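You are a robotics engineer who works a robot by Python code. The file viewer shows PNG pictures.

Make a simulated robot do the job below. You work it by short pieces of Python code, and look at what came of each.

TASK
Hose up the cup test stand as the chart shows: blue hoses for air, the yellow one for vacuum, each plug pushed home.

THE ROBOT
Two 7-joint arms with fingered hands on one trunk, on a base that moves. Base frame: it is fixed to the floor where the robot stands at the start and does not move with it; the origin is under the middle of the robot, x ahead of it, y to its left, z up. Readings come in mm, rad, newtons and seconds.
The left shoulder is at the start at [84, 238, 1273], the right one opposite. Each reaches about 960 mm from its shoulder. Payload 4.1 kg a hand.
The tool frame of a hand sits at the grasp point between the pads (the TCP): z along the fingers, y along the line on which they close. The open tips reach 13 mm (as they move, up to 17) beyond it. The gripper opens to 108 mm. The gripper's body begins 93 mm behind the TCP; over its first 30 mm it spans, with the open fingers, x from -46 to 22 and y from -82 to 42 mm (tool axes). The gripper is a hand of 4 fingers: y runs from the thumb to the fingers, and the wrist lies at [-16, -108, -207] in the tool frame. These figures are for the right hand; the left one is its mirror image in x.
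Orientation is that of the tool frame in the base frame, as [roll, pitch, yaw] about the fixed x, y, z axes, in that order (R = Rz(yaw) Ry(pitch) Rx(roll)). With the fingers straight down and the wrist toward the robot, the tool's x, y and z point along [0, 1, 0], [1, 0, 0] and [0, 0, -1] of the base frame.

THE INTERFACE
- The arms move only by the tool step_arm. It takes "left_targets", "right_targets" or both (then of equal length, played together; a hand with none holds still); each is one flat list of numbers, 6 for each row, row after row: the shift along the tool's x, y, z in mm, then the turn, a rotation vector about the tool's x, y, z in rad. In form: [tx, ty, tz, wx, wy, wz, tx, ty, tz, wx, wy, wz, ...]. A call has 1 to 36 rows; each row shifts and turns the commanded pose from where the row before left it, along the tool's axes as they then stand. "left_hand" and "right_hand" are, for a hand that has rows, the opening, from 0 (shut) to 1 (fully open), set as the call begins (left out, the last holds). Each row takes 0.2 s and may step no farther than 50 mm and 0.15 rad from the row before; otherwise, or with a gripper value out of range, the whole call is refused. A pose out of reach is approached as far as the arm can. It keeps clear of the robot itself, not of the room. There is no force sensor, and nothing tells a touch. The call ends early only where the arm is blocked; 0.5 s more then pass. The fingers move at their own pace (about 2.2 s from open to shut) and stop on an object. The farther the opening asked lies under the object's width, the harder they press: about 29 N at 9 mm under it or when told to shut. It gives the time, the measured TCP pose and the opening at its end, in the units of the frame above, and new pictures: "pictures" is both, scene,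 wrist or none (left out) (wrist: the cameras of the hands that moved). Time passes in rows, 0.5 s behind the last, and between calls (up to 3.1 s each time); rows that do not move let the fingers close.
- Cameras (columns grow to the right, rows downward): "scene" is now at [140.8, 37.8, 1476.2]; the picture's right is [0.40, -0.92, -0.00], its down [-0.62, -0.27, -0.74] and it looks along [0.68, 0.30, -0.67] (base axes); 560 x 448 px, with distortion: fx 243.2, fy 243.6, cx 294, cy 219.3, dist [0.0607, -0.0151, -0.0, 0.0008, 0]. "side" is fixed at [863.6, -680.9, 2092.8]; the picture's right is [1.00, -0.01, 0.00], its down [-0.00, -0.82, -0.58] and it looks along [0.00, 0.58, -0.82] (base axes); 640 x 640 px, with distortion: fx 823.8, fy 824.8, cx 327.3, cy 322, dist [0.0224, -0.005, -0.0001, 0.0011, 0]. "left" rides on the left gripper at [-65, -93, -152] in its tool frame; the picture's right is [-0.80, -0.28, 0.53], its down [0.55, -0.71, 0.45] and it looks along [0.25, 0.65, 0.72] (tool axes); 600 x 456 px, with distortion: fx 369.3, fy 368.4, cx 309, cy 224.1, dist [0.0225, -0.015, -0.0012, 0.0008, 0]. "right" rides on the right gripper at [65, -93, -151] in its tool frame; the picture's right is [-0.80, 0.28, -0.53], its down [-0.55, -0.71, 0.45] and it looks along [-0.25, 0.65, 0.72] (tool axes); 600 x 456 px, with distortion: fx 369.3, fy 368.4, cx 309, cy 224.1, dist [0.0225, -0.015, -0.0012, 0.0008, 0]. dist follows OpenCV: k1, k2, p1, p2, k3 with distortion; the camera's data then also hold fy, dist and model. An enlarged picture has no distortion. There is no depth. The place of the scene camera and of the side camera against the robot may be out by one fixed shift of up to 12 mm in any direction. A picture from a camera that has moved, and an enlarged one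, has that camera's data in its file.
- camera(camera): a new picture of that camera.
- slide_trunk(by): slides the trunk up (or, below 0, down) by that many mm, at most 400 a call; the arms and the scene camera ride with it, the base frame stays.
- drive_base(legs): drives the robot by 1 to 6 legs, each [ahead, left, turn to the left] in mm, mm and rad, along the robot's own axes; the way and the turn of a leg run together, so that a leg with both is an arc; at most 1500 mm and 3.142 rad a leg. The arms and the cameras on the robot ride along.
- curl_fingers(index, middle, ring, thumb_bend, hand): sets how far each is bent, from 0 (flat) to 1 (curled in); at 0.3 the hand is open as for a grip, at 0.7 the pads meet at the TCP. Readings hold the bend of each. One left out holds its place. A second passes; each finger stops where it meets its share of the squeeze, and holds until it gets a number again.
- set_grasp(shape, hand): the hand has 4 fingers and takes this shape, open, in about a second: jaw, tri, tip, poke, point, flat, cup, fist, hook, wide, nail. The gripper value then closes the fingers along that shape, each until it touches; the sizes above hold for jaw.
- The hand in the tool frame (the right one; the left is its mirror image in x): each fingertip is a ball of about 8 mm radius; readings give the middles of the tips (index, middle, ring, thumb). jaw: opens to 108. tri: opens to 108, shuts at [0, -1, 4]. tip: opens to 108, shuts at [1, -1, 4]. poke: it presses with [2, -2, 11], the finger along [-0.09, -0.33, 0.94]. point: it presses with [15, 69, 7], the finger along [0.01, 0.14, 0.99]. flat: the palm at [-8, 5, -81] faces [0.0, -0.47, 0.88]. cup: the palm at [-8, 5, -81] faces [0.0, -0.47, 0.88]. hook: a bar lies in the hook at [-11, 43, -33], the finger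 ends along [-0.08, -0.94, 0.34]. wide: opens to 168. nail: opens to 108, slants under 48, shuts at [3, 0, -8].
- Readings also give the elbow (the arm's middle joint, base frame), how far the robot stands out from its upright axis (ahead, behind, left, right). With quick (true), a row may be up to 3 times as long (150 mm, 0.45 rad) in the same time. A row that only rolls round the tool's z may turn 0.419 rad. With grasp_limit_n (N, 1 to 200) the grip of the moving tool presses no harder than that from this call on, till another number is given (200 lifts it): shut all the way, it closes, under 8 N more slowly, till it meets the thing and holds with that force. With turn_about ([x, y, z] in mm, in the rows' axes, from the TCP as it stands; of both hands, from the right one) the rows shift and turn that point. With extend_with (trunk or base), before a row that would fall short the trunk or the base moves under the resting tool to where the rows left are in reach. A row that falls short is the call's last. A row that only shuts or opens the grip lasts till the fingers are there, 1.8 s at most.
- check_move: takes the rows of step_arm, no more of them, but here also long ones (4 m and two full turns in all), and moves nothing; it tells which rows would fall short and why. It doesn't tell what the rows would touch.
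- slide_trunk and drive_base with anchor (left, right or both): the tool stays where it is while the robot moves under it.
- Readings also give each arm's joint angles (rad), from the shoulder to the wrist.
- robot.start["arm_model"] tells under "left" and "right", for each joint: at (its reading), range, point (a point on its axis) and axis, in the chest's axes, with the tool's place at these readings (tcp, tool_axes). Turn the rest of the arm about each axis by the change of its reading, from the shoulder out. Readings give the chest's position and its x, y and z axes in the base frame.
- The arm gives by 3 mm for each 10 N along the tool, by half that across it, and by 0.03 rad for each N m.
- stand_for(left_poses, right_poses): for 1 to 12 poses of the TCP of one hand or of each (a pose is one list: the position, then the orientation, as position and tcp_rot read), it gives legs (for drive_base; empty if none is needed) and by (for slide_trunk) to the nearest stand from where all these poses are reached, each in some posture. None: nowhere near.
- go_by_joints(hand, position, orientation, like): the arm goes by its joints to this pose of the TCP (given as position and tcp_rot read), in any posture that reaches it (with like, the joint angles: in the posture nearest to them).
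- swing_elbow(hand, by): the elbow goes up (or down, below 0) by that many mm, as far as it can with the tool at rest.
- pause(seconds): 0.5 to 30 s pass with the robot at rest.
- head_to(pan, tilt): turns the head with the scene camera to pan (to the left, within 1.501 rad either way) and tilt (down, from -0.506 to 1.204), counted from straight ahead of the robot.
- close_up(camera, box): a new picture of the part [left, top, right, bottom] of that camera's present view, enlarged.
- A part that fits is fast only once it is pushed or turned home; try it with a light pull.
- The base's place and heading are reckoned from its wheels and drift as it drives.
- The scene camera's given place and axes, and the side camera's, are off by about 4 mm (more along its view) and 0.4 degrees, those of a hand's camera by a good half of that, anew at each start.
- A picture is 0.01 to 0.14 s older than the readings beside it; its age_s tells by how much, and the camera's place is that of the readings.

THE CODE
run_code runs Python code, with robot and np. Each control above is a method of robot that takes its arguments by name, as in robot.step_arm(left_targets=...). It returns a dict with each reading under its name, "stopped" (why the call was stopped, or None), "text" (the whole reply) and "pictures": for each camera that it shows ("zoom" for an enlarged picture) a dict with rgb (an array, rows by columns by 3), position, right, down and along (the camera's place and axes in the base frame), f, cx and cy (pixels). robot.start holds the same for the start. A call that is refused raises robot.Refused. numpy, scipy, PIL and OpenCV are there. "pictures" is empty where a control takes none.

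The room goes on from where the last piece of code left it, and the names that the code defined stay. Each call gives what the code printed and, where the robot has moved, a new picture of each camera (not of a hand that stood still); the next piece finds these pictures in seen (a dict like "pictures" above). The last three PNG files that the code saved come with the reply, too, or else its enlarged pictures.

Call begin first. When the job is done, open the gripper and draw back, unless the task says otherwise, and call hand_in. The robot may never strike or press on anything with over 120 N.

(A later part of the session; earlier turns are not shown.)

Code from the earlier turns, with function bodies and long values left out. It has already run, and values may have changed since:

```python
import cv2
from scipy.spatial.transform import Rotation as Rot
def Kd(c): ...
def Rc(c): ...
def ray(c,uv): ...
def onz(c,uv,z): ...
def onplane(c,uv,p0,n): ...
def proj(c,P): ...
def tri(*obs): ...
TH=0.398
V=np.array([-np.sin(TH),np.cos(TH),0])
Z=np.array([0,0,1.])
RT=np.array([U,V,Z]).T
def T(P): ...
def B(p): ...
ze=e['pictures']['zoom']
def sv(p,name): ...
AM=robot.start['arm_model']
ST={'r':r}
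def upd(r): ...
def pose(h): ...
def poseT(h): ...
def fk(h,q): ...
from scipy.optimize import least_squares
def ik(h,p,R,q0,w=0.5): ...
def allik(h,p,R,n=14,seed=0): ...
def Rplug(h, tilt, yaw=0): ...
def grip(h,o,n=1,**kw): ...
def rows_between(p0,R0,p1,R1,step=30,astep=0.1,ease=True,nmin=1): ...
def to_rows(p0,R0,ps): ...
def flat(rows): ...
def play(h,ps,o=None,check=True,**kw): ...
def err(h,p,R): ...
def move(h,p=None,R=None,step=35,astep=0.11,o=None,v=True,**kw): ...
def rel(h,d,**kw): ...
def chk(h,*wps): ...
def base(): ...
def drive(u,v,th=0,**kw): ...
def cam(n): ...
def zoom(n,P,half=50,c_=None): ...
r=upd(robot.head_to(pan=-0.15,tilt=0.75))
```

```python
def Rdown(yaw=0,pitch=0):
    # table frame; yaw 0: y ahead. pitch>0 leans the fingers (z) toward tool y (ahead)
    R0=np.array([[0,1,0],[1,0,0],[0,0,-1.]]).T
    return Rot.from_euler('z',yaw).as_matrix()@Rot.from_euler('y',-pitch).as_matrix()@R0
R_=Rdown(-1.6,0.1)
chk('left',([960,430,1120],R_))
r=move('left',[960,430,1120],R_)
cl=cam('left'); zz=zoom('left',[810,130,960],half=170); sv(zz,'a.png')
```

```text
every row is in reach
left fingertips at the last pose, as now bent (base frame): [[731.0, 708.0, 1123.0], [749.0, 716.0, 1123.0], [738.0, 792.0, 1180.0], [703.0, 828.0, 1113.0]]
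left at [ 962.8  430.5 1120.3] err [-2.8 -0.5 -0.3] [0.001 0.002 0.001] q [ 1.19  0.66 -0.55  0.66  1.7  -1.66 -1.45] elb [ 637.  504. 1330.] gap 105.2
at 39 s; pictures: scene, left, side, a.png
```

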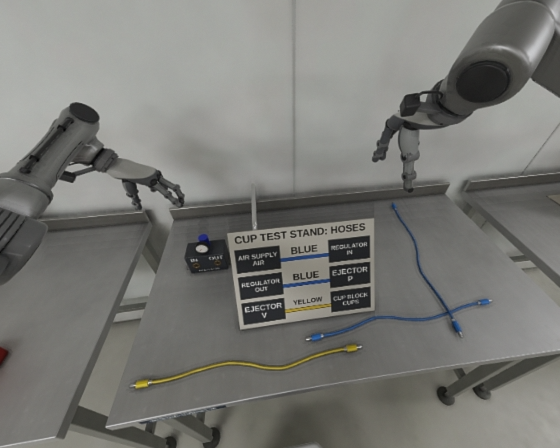

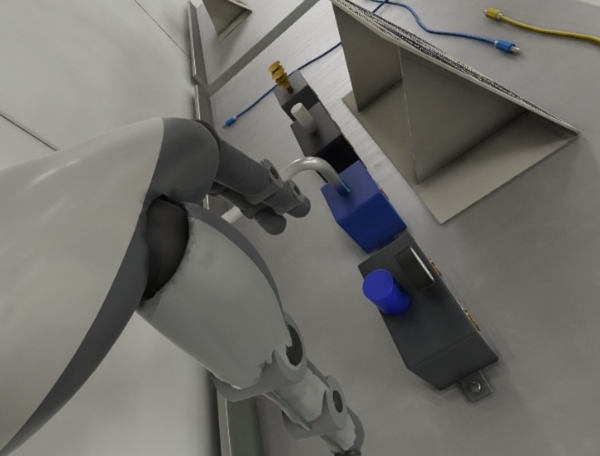

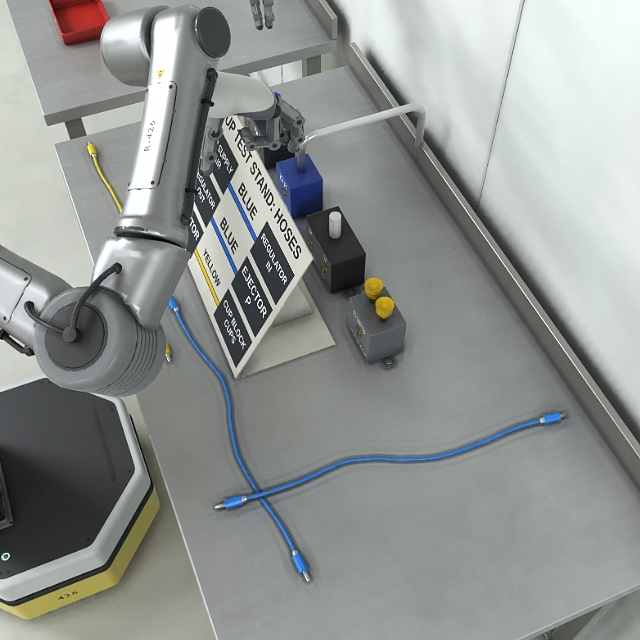

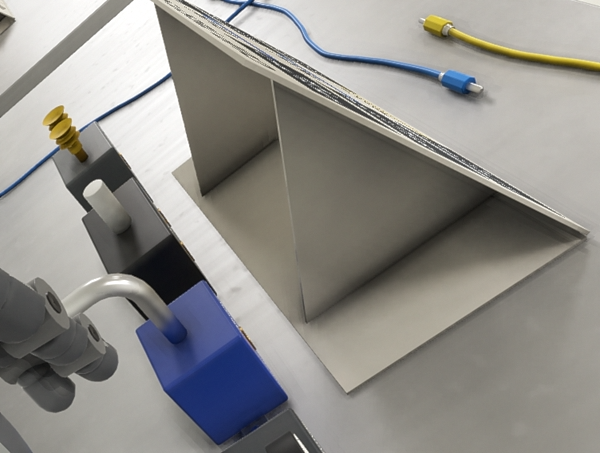

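```python
cs=cam('scene')
z1=zoom('scene',[760,0,980],half=95,c_=cs); sv(z1,'a.png')
for n,uv in [('foot RL',(348,393)),('foot FL',(586,236)),('foot RR',(172,173)),('gusL',(308,322)),('gusR',(203,195))]:
    print(n,T(onz(zz,uv,851)))
print(T(onplane(zz,(272,78),B([0,215,0]),V)))
r=move('left',[760,480,1200],Rdown(-0.5,0))
R_=Rdown(0,-0.3)
chk('right',([830,4,1170],R_),([812,4,1078],R_))
r=move('right',[835,4,1175],R_,o=0.6)
z2=zoom('right',[830,4,1107],half=200); sv(z2,'b.png')
```

```text
foot RL [873.041 232.731 851.   ]
foot FL [687.322 232.172 851.   ]
foot RR [ 872.617 -178.599  851.   ]
gusL [862.448 150.187 851.   ]
gusR [861.525 -99.013 851.   ]
[ 819.998  215.    1083.387]
left at [ 756.   479.1 1200.2] err [ 4.   0.9 -0.2] [-0.005  0.003  0.003] q [ 0.41  1.37 -0.28  2.24  1.28 -1.16  0.37] elb [ 384.  723. 1334.] gap 105.2
every row is in reach
right fingertips at the last pose, as now bent (base frame): [[793.0, 348.0, 1057.0], [805.0, 333.0, 1057.0], [767.0, 298.0, 1139.0], [696.0, 290.0, 1095.0]]
right at [ 836.9    4.7 1177.5] err [-1.9 -0.7 -2.5] [ 0.003  0.005 -0.003] q [ 1.16  0.75 -0.78  1.57 -2.08  1.68 -2.27] elb [ 623. -291. 1327.] gap 64.2
at 45 s; pictures: scene, right, left, side, a.png, b.png
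```

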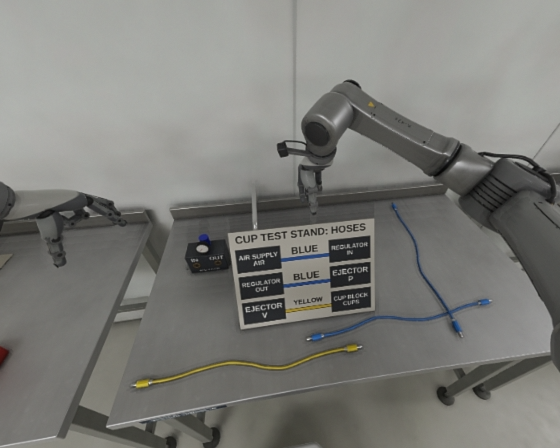

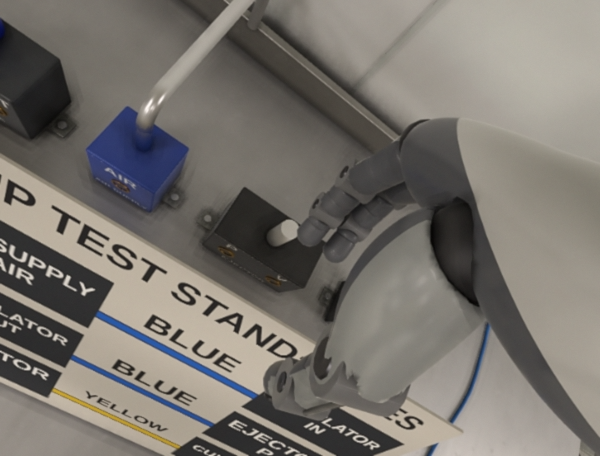

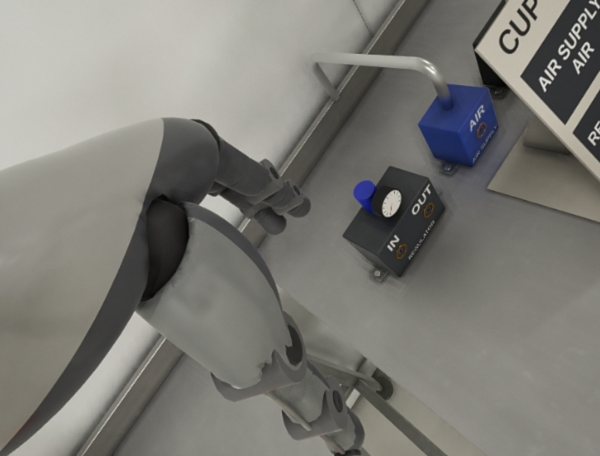

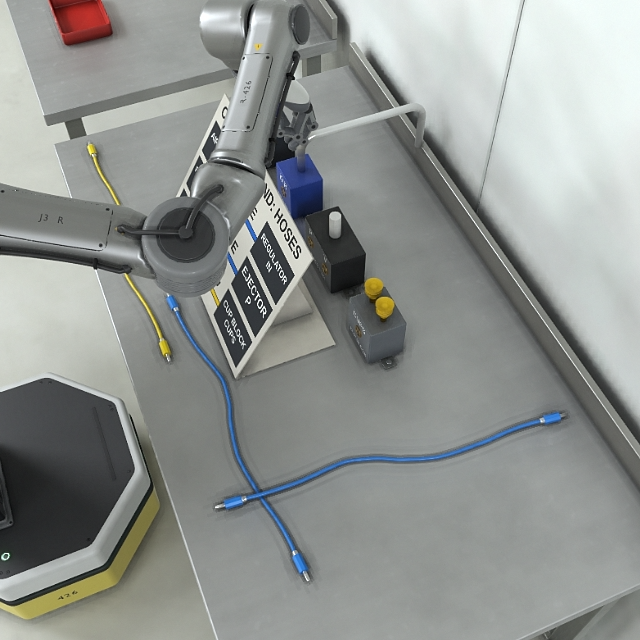

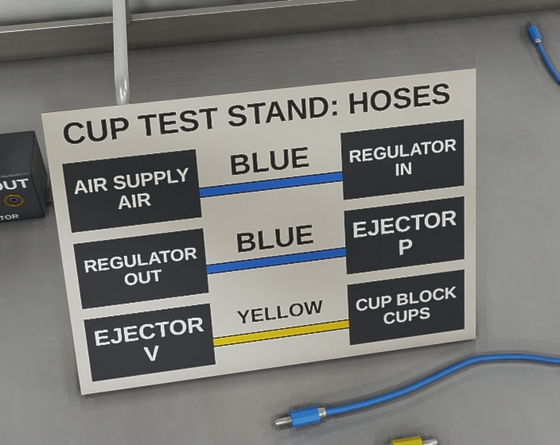

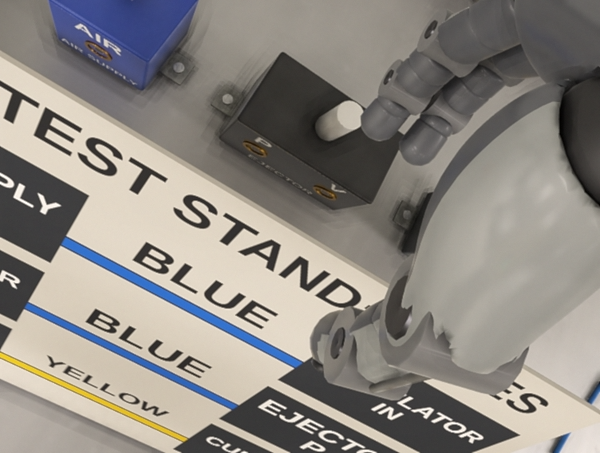

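```python
for n,o in [('TR',[(z1,(476,68)),(seen['right'],(463,431))]),('TL',[(z1,(41,112)),(seen['left'],(474,45))]),('OUT',[(z1,(13,200)),(seen['left'],(426,209))])]:
    P,e=tri(*o);print(n,T(P),e)
for uv in [(476,68),(41,112)]: print(T(onz(z1,uv,1107)))
for uv in [(476,339),(81,394)]: print(T(onz(z1,uv,850)))
for uv in [(0,57),(300,235),(598,417)]: print('edge',T(onz(z2,uv,1107)))
# make my own pictures small helper
def mont(ims,name,h=450,cols=3):
    xs=[cv2.resize(np.asarray(x['rgb'] if isinstance(x,dict) else x),(int((x['rgb'] if isinstance(x,dict) else x).shape[1]*h/(x['rgb'] if isinstance(x,dict) else x).shape[0]),h),interpolation=cv2.INTER_AREA) for x in ims]
    sv(np.hstack(xs),name)
```

```text
TR [ 836.79  -204.204 1097.779] [2.3, 2.3]
TL [ 838.51   220.726 1102.986] [2.1, 2.1]
OUT [922.622 300.979 871.331] [2.2, 2.2]
[ 830.04  -200.807 1107.   ]
[ 831.567  219.699 1107.   ]
[ 676.717 -200.117  850.   ]
[679.319 219.449 850.   ]
edge [ 833.163  143.908 1107.   ]
edge [ 833.258    5.988 1107.   ]
edge [ 831.075 -185.557 1107.   ]
at 45 s; pictures: none, as the robot has not moved
```

```python
R_=Rdown(0,-0.3)
r=move('right',[832,9,1125],R_,step=20)
r=move('right',[817,9,1076],R_,step=12)
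r=grip('right',0.0); r=upd(robot.pause(seconds=0.6))
print(r['right_finger_gap'],r['right_fingertips'],poseT('right')[0])
G0=poseT('right')
za_=zoom('side',[830,0,1080],half=70); zb_=zoom('side',[780,-205,860],half=70)
def arc(p,R,piv,ax,ang,n,rot=1.0):
    return [(piv+Rot.from_rotvec(ax*ang*k/n).apply(p-piv),Rot.from_rotvec(ax*ang*k/n*rot).as_matrix()@R) for k in range(1,n+1)]
piv=np.array([683,9,848.])
r=play('right',arc(*G0,piv,np.array([0,-1.,0]),0.035,4))
print(r['right_finger_gap'],r['right_fingertips'],poseT('right')[0])
zc_=zoom('side',[780,-205,860],half=70)
mont([za_,zb_,zc_],'a.png',h=520)
```

```text
right at [ 831.2    8.8 1124.7] err [0.8 0.2 0.3] [ 0.003 -0.007 -0.003] q [ 1.08  0.72 -0.81  1.59 -2.14  1.62 -2.25] elb [ 614. -289. 1295.] gap 64.2
right at [ 815.9    9.7 1075.3] err [ 1.1 -0.7  0.7] [-0.002  0.003  0.003] q [ 1.01  0.72 -0.85  1.62 -2.2   1.55 -2.21] elb [ 606. -293. 1271.] gap 64.2
0.0 [[9.8, 2.8, 4.1], [-8.8, 2.9, 4.5], [-27.2, -7.8, -67.8], [1.3, -9.8, 3.3]] [ 816.574    9.672 1075.4  ]
0.0 [[9.8, 2.8, 4.1], [-8.8, 2.9, 4.5], [-26.8, -3.5, -71.8], [1.3, -9.8, 3.3]] [ 808.915    8.227 1078.4  ]
at 53 s; pictures: scene, right, side, a.png
```

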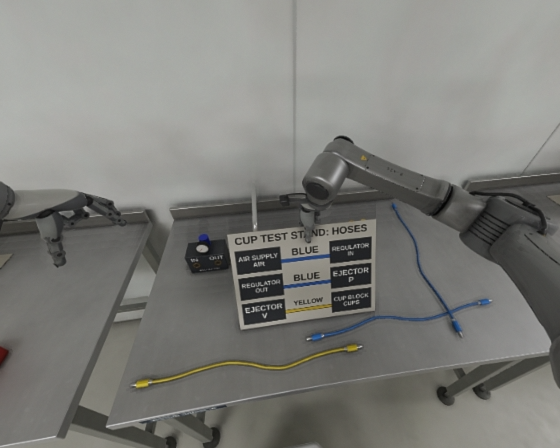

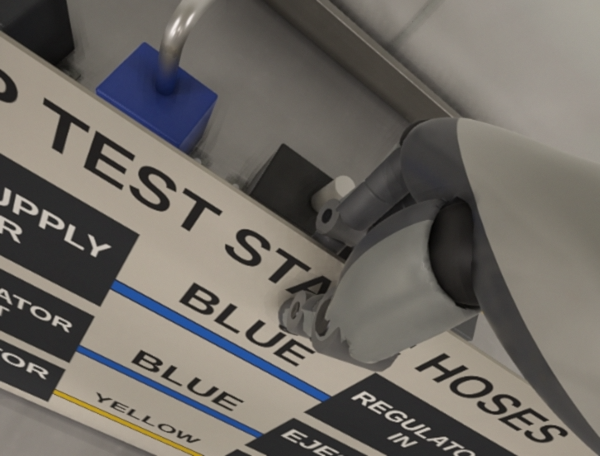

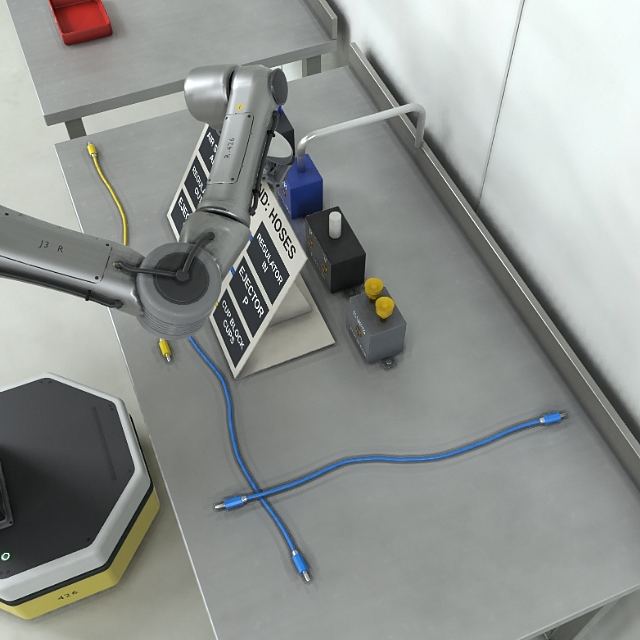

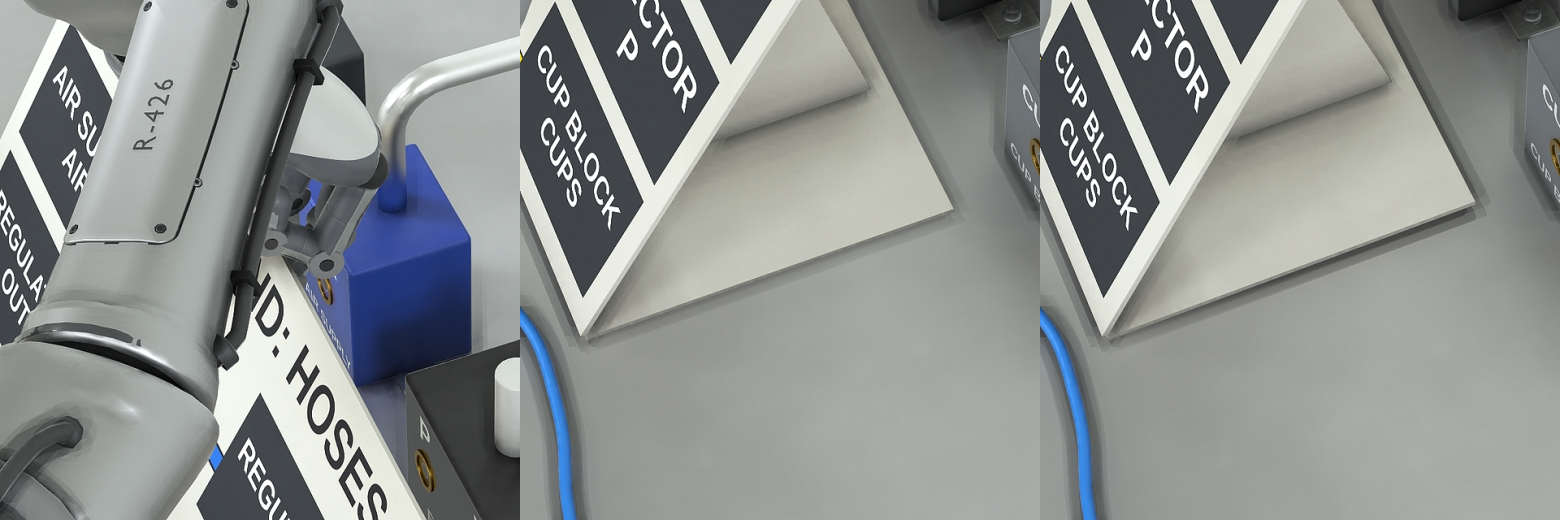

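```python
r=play('right',arc(*poseT('right'),piv,np.array([0,-1.,0]),0.17,10))
print(r['right_finger_gap'],r['right_fingertips'],poseT('right')[0])
za_=zoom('side',[780,-205,900],half=90)
r=rel('right',[0,0,25],step=5)
zb_=zoom('side',[780,-205,900],half=90)
print(r['right_fingertips'])
mont([za_,zb_,zoom('scene',[760,0,980],half=95)],'a.png',h=520)
```

```text
0.0 [[9.8, 2.8, 4.1], [-8.8, 2.9, 4.5], [-26.8, -3.5, -71.8], [1.3, -9.8, 3.3]] [ 769.958    9.745 1097.3  ]
right at [ 770.5    8.3 1121.9] err [-0.6  1.4  0.4] [0. 0. 0.] q [ 1.    0.82 -0.83  1.98 -2.31  1.63 -2.  ] elb [ 591. -325. 1286.] gap 0.0
[[10.8, 2.3, 5.3], [-8.8, 2.9, 4.5], [-26.8, -3.5, -71.8], [1.3, -9.8, 3.3]]
at 58 s; pictures: scene, right, side, a.png
```

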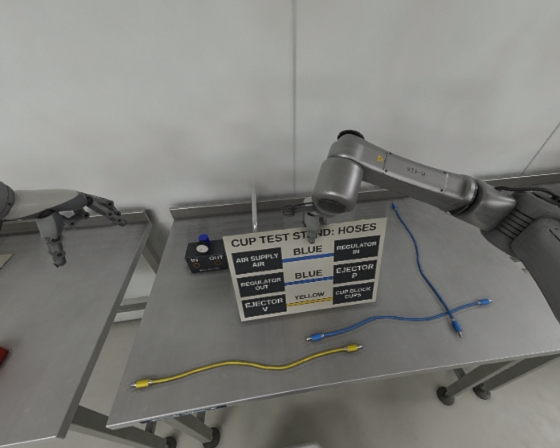

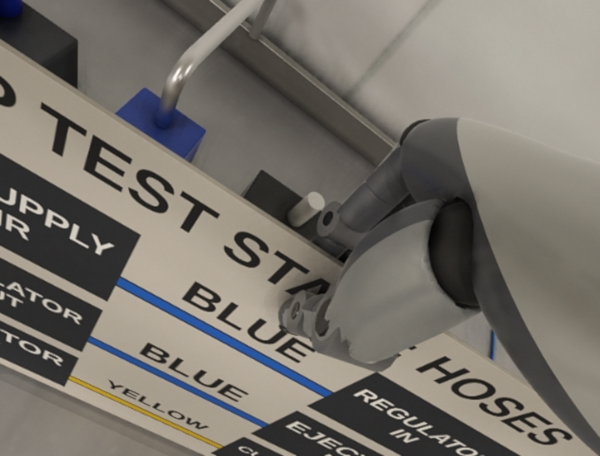

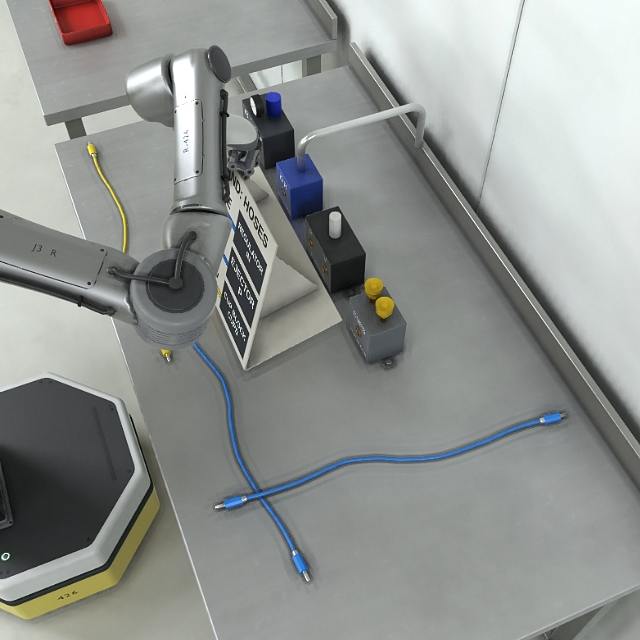

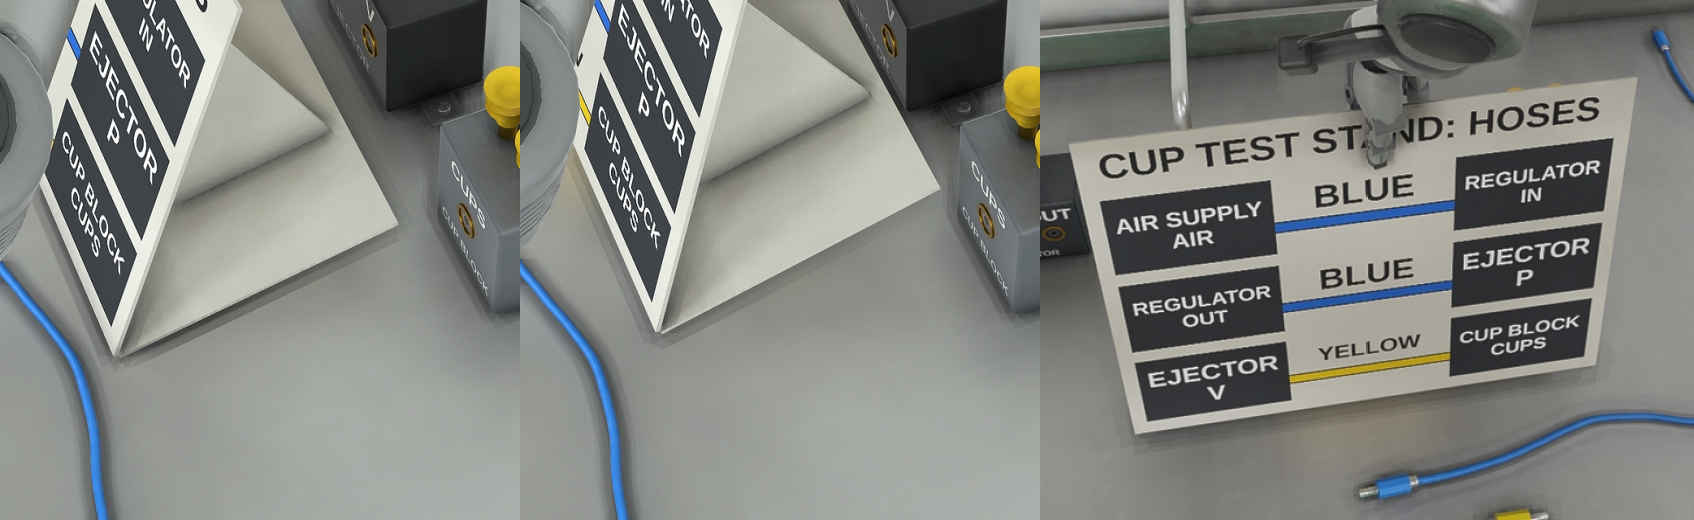

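```python
r=rel('right',[-20,0,50],step=8)
r=drive(190,-330,0)
r=upd(robot.head_to(pan=-0.35,tilt=0.75))
print(poseT('right')[0],r['right_fingertips'])
p,R=poseT('right')
Rz=lambda a: Rot.from_euler('z',a).as_matrix()
chk('right',([800,-560,p[2]],Rz(-0.8)@R),([920,-650,p[2]],Rz(-1.57)@R),([920,-650,1097],Rz(-1.57)@R),([920,-700,1075],Rz(-1.57)@Rdown(0,-0.3)))
```

```text
right at [ 748.     7.6 1172.5] err [ 2.5  0.7 -0.6] [-0.001 -0.002  0.001] q [ 1.06  0.84 -0.76  2.06 -2.22  1.74 -1.96] elb [ 599. -328. 1312.] gap 0.0
base [ 189.123 -321.639   -0.001] out [639.0, 289.0, 684.0, 526.0]
[ 737.113 -433.468 1171.9  ] [[10.2, 2.8, 3.5], [-10.7, 2.0, 3.3], [-26.8, -3.5, -71.8], [1.3, -9.8, 3.3]]
every row is in reach
right fingertips at the last pose, as now bent (base frame): [[1129.0, -287.0, 1071.0], [1111.0, -293.0, 1071.0], [1101.0, -315.0, 1145.0], [1116.0, -279.0, 1076.0]]
at 64 s; pictures: scene, right, left, side
```

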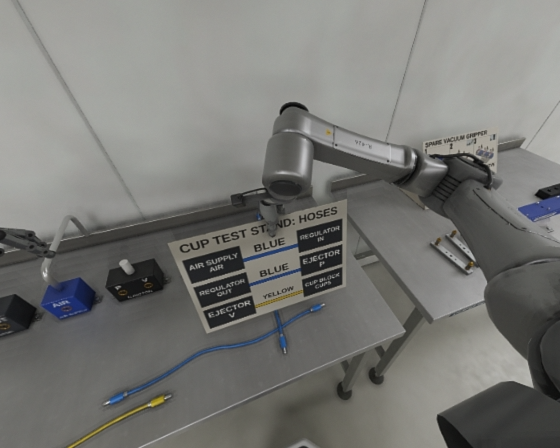

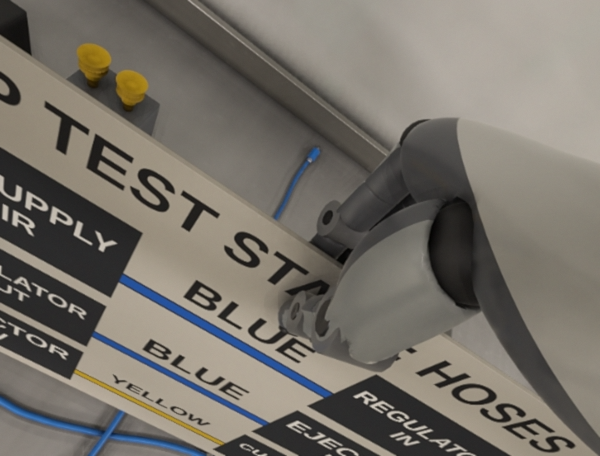

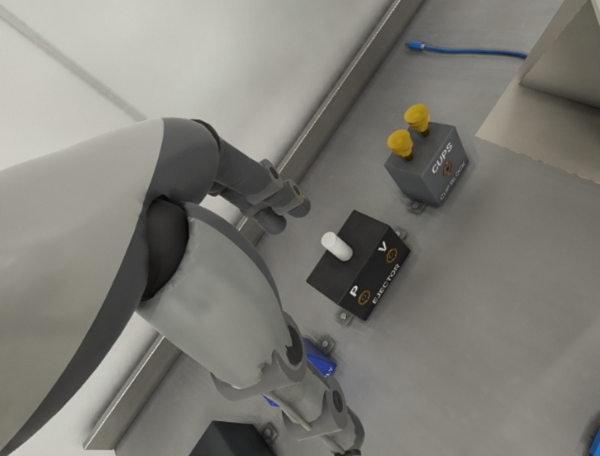

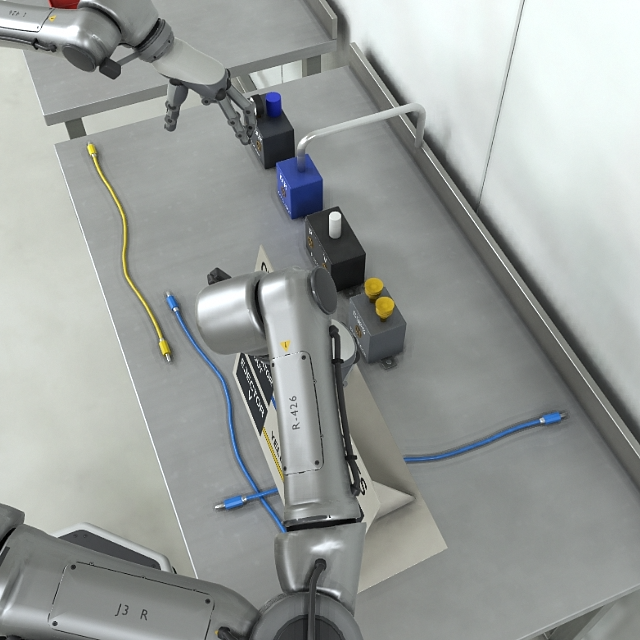

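```python
print('corner',T(onz(seen['scene'],(404,331),848)),'plug',T(onz(seen['scene'],(325,305),856)),'far',T(onz(seen['right'],(318,147),856)))
p,R=poseT('right')
r=move('right',[770,-610,p[2]],R,step=15)
r=move('right',[915,-640,p[2]],Rz(-1.57)@R,step=12,astep=0.06)
r=upd(robot.head_to(pan=-0.35,tilt=0.8))
sv(zoom('scene',[900,-620,900],half=100),'a.png')
```

```text
corner [ 511.833 -766.704  848.   ] plug [ 658.718 -578.761  856.   ] far [1175.234 -472.828  856.   ]
right at [ 769.7 -610.1 1171.7] err [0.3 0.1 0.2] [0. 0. 0.] q [ 0.83  1.24 -0.62  1.95 -2.04  1.39 -2.34] elb [ 473. -885. 1347.] gap 0.0
right at [ 915.4 -639.3 1172.8] err [-0.4 -0.7 -0.9] [ 0.002 -0.002  0.   ] q [ 1.43  0.87 -1.25  1.1  -2.02  1.84 -1.12] elb [ 621. -740. 1416.] gap 0.0
at 76 s; pictures: scene, right, side, a.png
```

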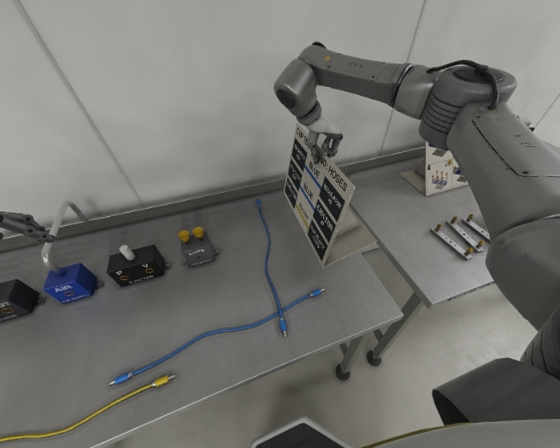

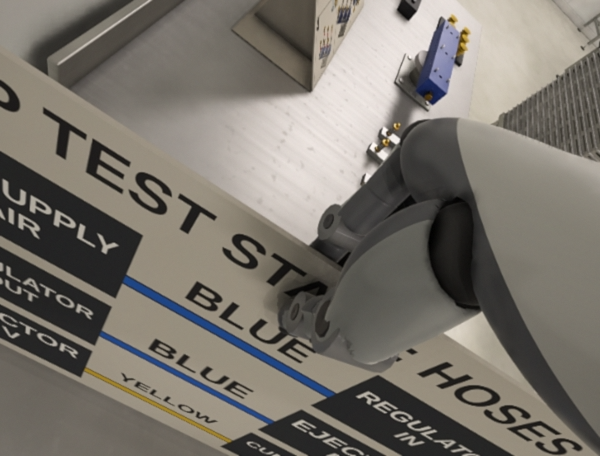

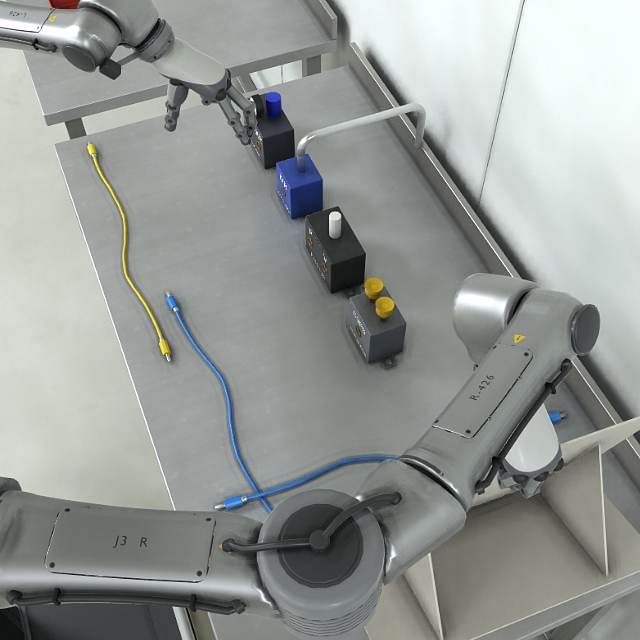

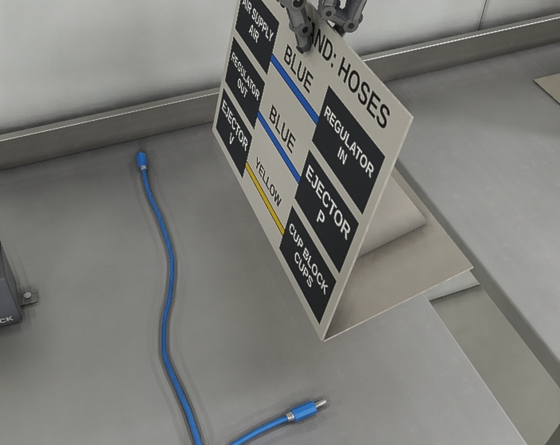

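```python
p,R=poseT('right')
r=move('right',[918,-625,1115],R,step=12)
r=move('right',[918,-625,1099],R,step=4)
z1=zoom('scene',[900,-620,900],half=100)
p,R=poseT('right')
piv2=np.array([918,-625+81,848.])
ps=arc(p,R,piv2,np.array([1.,0,0]),0.228,14,rot=0.9)
print(ps[-1][0])
r=play('right',ps)
print(poseT('right')[0],r['right_fingertips'])
mont([z1,zoom('scene',[900,-620,900],half=100),zoom('side',[850,-720,860],half=90)],'a.png')
```

```text
right at [ 918.4 -627.4 1114.2] err [-0.4  2.4  0.8] [0. 0. 0.] q [ 1.36  0.81 -1.27  1.07 -2.05  1.77 -1.08] elb [ 625. -725. 1388.] gap 0.0
right at [ 917.2 -624.9 1103. ] err [ 0.8 -0.1 -4. ] [-0.     0.004  0.002] q [ 1.35  0.79 -1.28  1.06 -2.06  1.75 -1.06] elb [ 626. -723. 1381.] gap 0.0
[ 917.184 -680.467 1078.11 ]
[ 918.847 -679.537 1074.8  ] [[10.1, 2.1, 4.2], [-9.9, 2.5, 3.9], [-26.8, -3.5, -71.8], [1.3, -11.1, 2.0]]
at 83 s; pictures: scene, right, side, a.png
```

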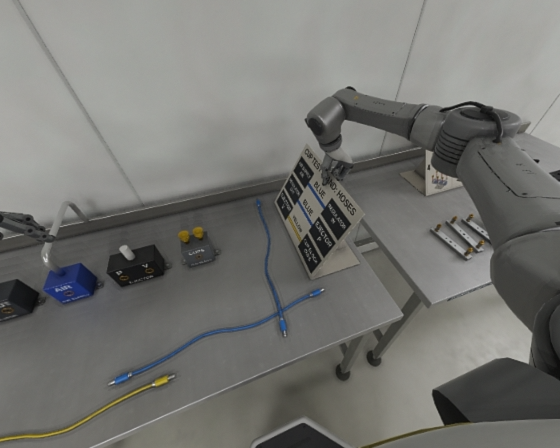

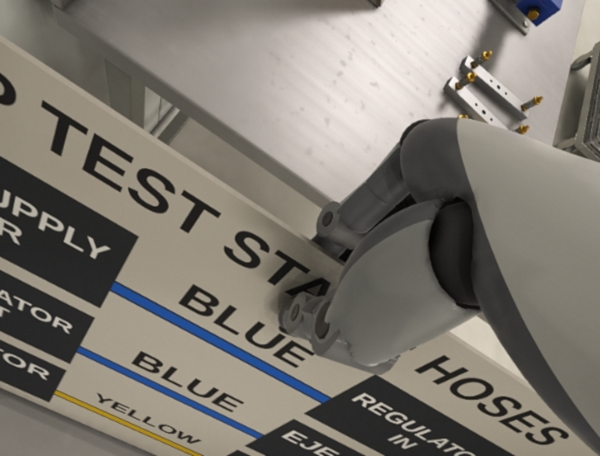

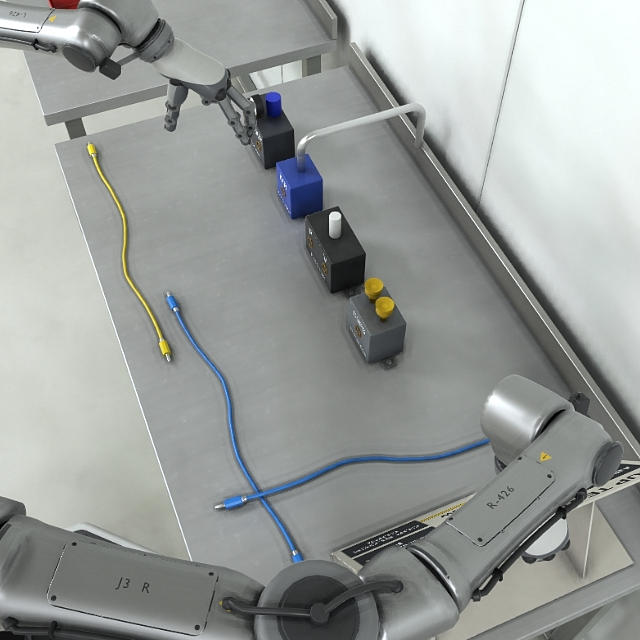

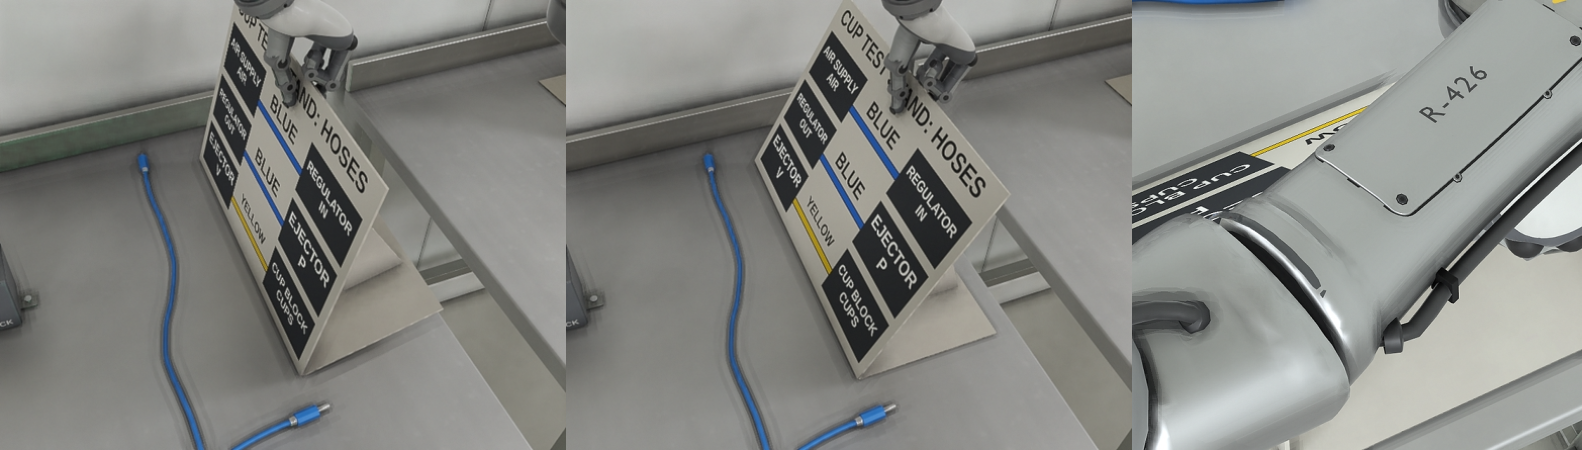

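```python
r=grip('right',0.55)
p,R=poseT('right'); CH_SET=(p.copy(),R.copy(),base().copy())
r=move('right',p+np.array([0,-22,70]),R,step=15)
r=move('right',[760,-480,1200],Rdown(0,0))
r=upd(robot.head_to(pan=0.4,tilt=0.8))
cs=cam('scene')
z1=zoom('scene',[911,-100,890],half=65,c_=cs);z2=zoom('scene',[911,260,890],half=65,c_=cs)
mont([z2,z1],'a.png')
```

```text
right at [ 917.5 -701.1 1143.5] err [1.7 1.2 1.9] [0. 0. 0.] q [ 1.31  0.99 -1.18  1.03 -1.91  1.66 -1.28] elb [ 587. -788. 1399.] gap 60.2
right at [ 760.  -477.6 1202.1] err [-0.  -2.4 -2.1] [0.004 0.004 0.001] q [ 1.41  1.12 -1.19  2.07 -2.07  1.38 -1.83] elb [ 559. -816. 1447.] gap 60.2
at 93 s; pictures: scene, right, side, a.png
```

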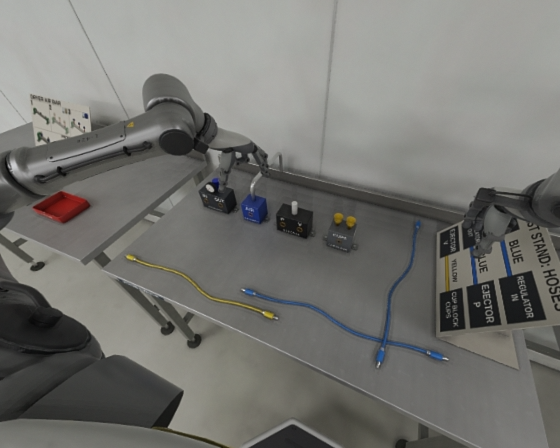

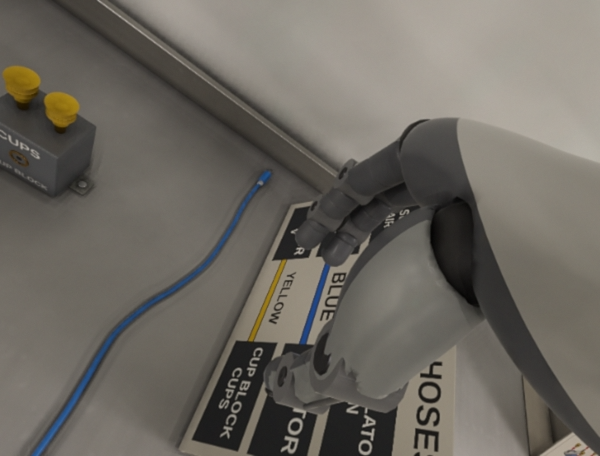

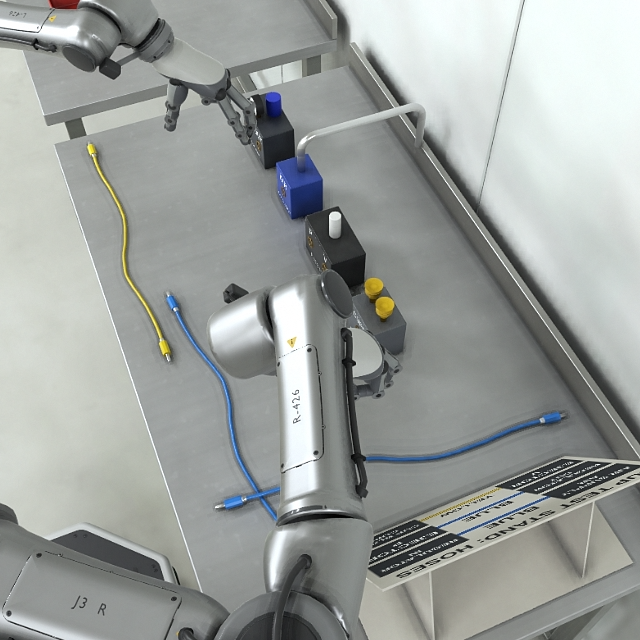

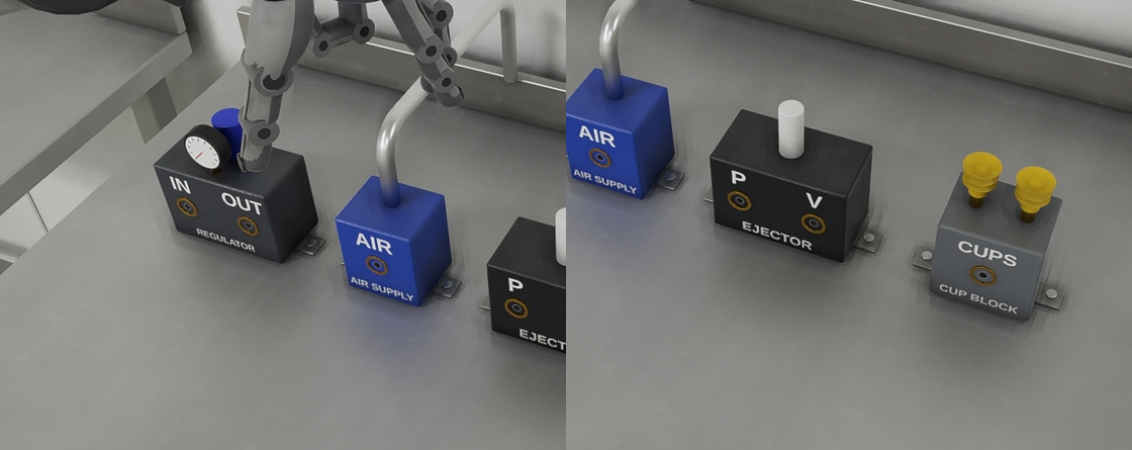

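```python
for p_ in [(76,184),(124,176),(207,156),(228,140)]: print(T(onz(ze,p_,858)))
print('scene',T(onz(cs,(379,367),858)),T(onz(cs,(383,347),858)))
def Rgrip(h,yaw,tilt=0.0,thumb=0.05):
    R=Rplug(h,tilt,yaw)
    return R@Rot.from_rotvec([-thumb,0,0]).as_matrix()
R_=Rgrip('right',np.pi); print(R_)
chk('right',([640,-430,1100],Rdown(0.8)),([600,-410,960],R_),([600,-410,862],R_))
```

```text
[ 571.521 -418.585  858.   ]
[ 586.62  -422.062  858.   ]
[ 613.529 -426.1    858.   ]
[ 621.644 -423.577  858.   ]
scene [ 572.341 -420.162  858.   ] [ 624.357 -422.906  858.   ]
[[-1.     0.     0.   ]
 [ 0.     0.999  0.05 ]
 [ 0.     0.05  -0.999]]
every row is in reach
right fingertips at the last pose, as now bent (base frame): [[690.0, -115.0, 859.0], [708.0, -108.0, 859.0], [742.0, -146.0, 920.0], [731.0, -179.0, 856.0]]
at 93 s; pictures: scene, side
```

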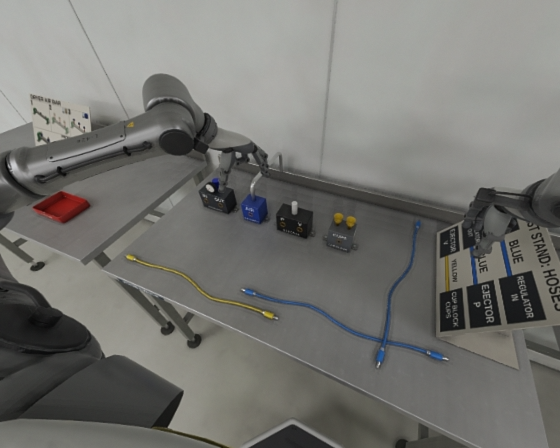

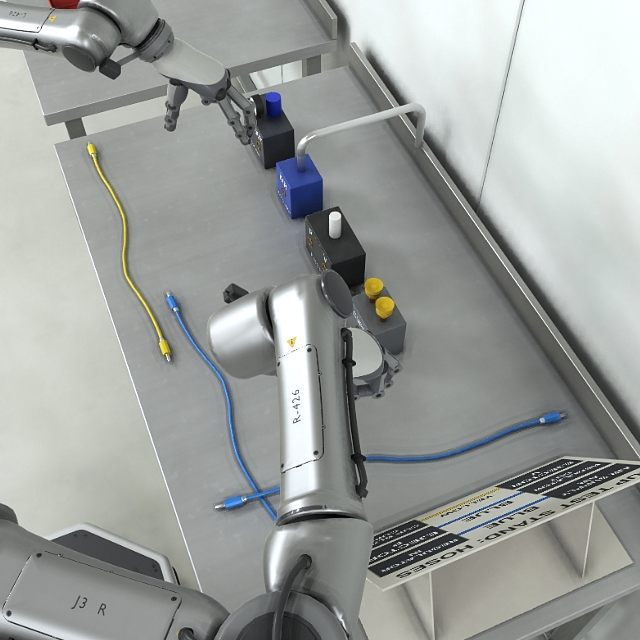

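```python
r=move('right',[640,-420,1120],Rdown(0.8),o=0.4)
r=move('right',[602,-420,1030],R_)
print(T(r['right_elbow']))
cA=zoom('right',[600,-422,857],half=60)
```

```text
right at [ 640.9 -421.8 1119.1] err [-0.9  1.8  0.9] [-0.002 -0.003 -0.003] q [ 1.24  1.14 -1.28  2.28 -2.09  0.93 -2.38] elb [ 544. -834. 1397.] gap 42.6
right at [ 602.4 -420.  1030.4] err [-0.4  0.  -0.4] [-0.006  0.004 -0.001] q [ 1.86  0.78 -2.44  2.04 -2.02 -0.21 -2.84] elb [ 622. -679. 1536.] gap 42.7
[ 621.964 -678.707 1535.7  ]
at 97 s; pictures: scene, right, side, 120_zoom.png
```

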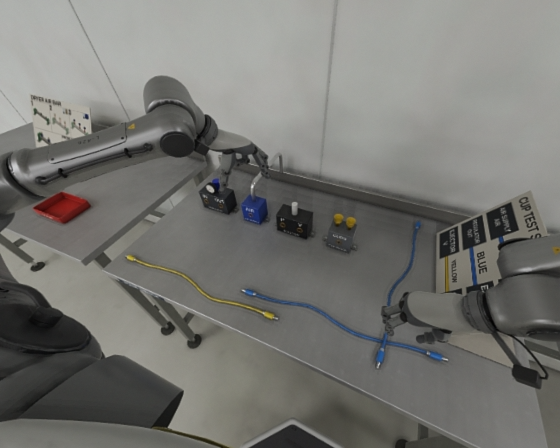

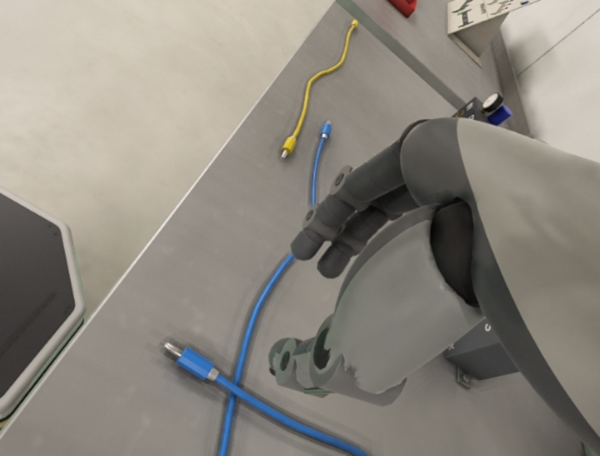

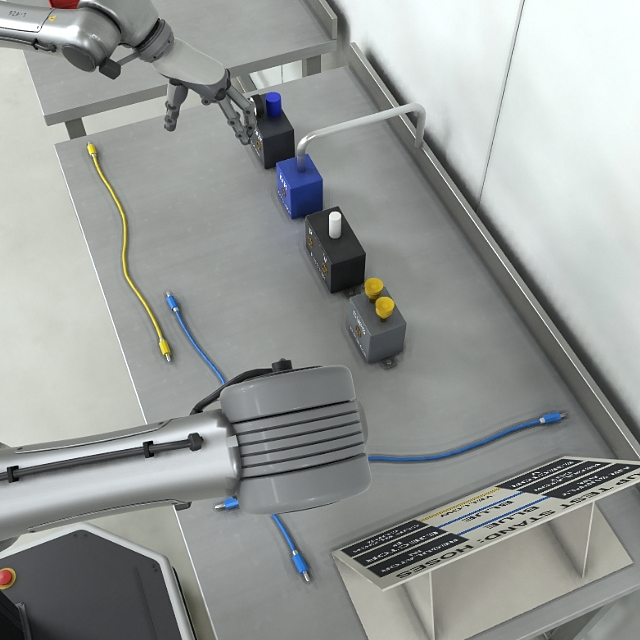

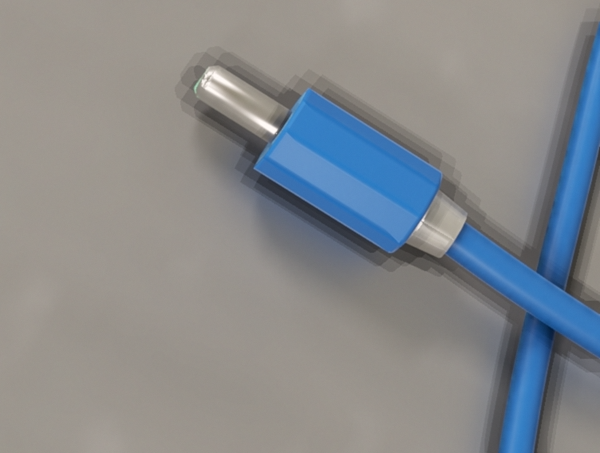

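```python
r=move('right',[600,-420,910],R_)
cB=zoom('right',[600,-422,857],half=75); sv(cB,'a.png')
cS=zoom('scene',[600,-422,857],half=46); sv(cS,'b.png')
for uv in [(205,79),(283,130),(415,215),(455,238)]: print(T(onz(cA,uv,857)))
```

```text
right at [ 600.7 -418.4  910.6] err [-0.7 -1.6 -0.6] [ 0.005 -0.002 -0.003] q [ 1.49  0.74 -2.24  1.85 -2.27 -0.07 -2.78] elb [ 634. -702. 1402.] gap 42.7
[ 574.458 -407.901  857.   ]
[ 589.838 -409.309  857.   ]
[ 616.451 -411.568  857.   ]
[ 624.496 -411.872  857.   ]
at 99 s; pictures: scene, right, side, a.png, b.png
```

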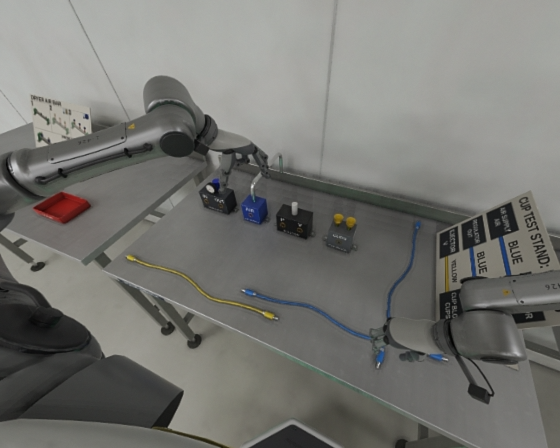

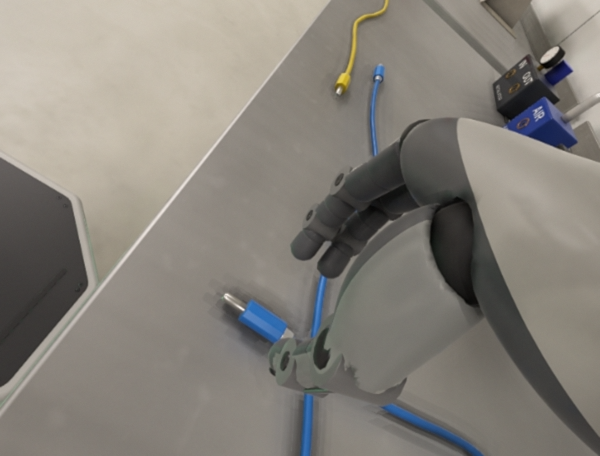

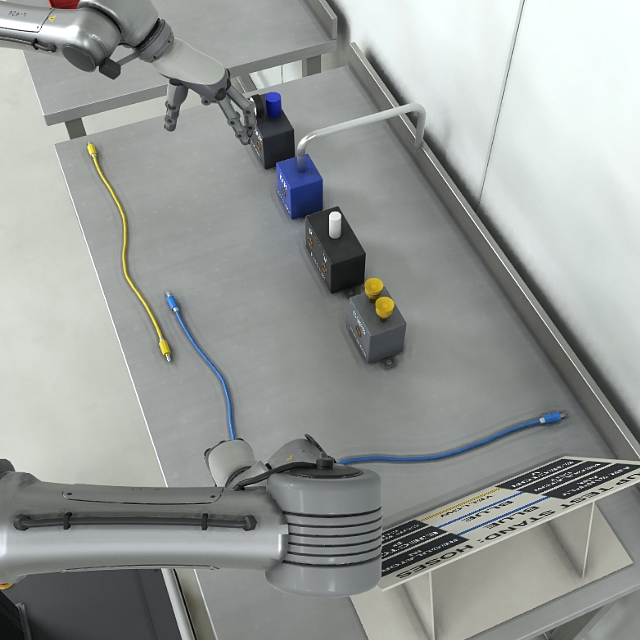

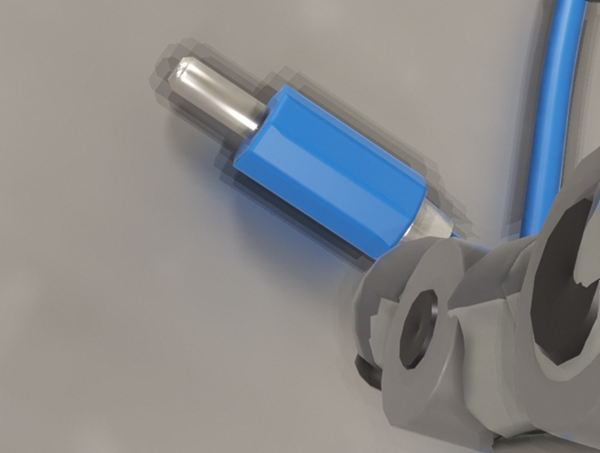

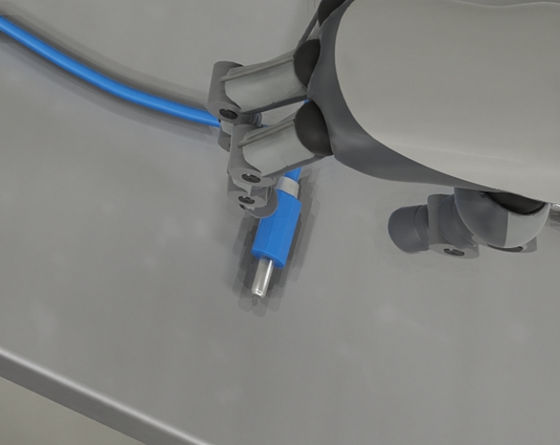

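```python
for o in [[(cA,(205,79)),(cB,(181,72))],[(cA,(283,130)),(cB,(260,125))],[(cA,(205,79)),(cB,(181,72)),(cS,(258,294))]]:
    P,e=tri(*o);print(T(P),e)
def tipsT(h):
    p,R=poseT(h); return p+np.array(ST['r'][h+'_fingertips'])@R.T
tp=tipsT('right');print(tp)
print(proj(cS,tp@RT.T)); print(proj(seen['right'],tp@RT.T))
for uv in [(181,72),(260,125),(402,220)]: print(T(onz(cB,uv,857)))
```

```text
[ 575.559 -403.33   844.385] [0.4, 0.4]
[ 591.225 -404.709  844.687] [0.8, 0.8]
[ 570.614 -414.011  866.607] [3.7, 1.1, 3.4]
[[ 591.801 -389.07   907.524]
 [ 610.799 -388.217  907.421]
 [ 628.333 -429.167  971.423]
 [ 602.652 -448.332  905.958]]
[[228.167 179.075]
 [234.515 133.957]
 [384.104  77.848]
 [376.912 214.553]]
[[305.1   251.165]
 [332.171 267.8  ]
 [441.917 306.748]
 [287.438 360.643]]
[ 572.784 -409.951  857.   ]
[ 587.343 -410.921  857.   ]
[ 614.482 -412.69   857.   ]
at 99 s; pictures: none, as the robot has not moved
```

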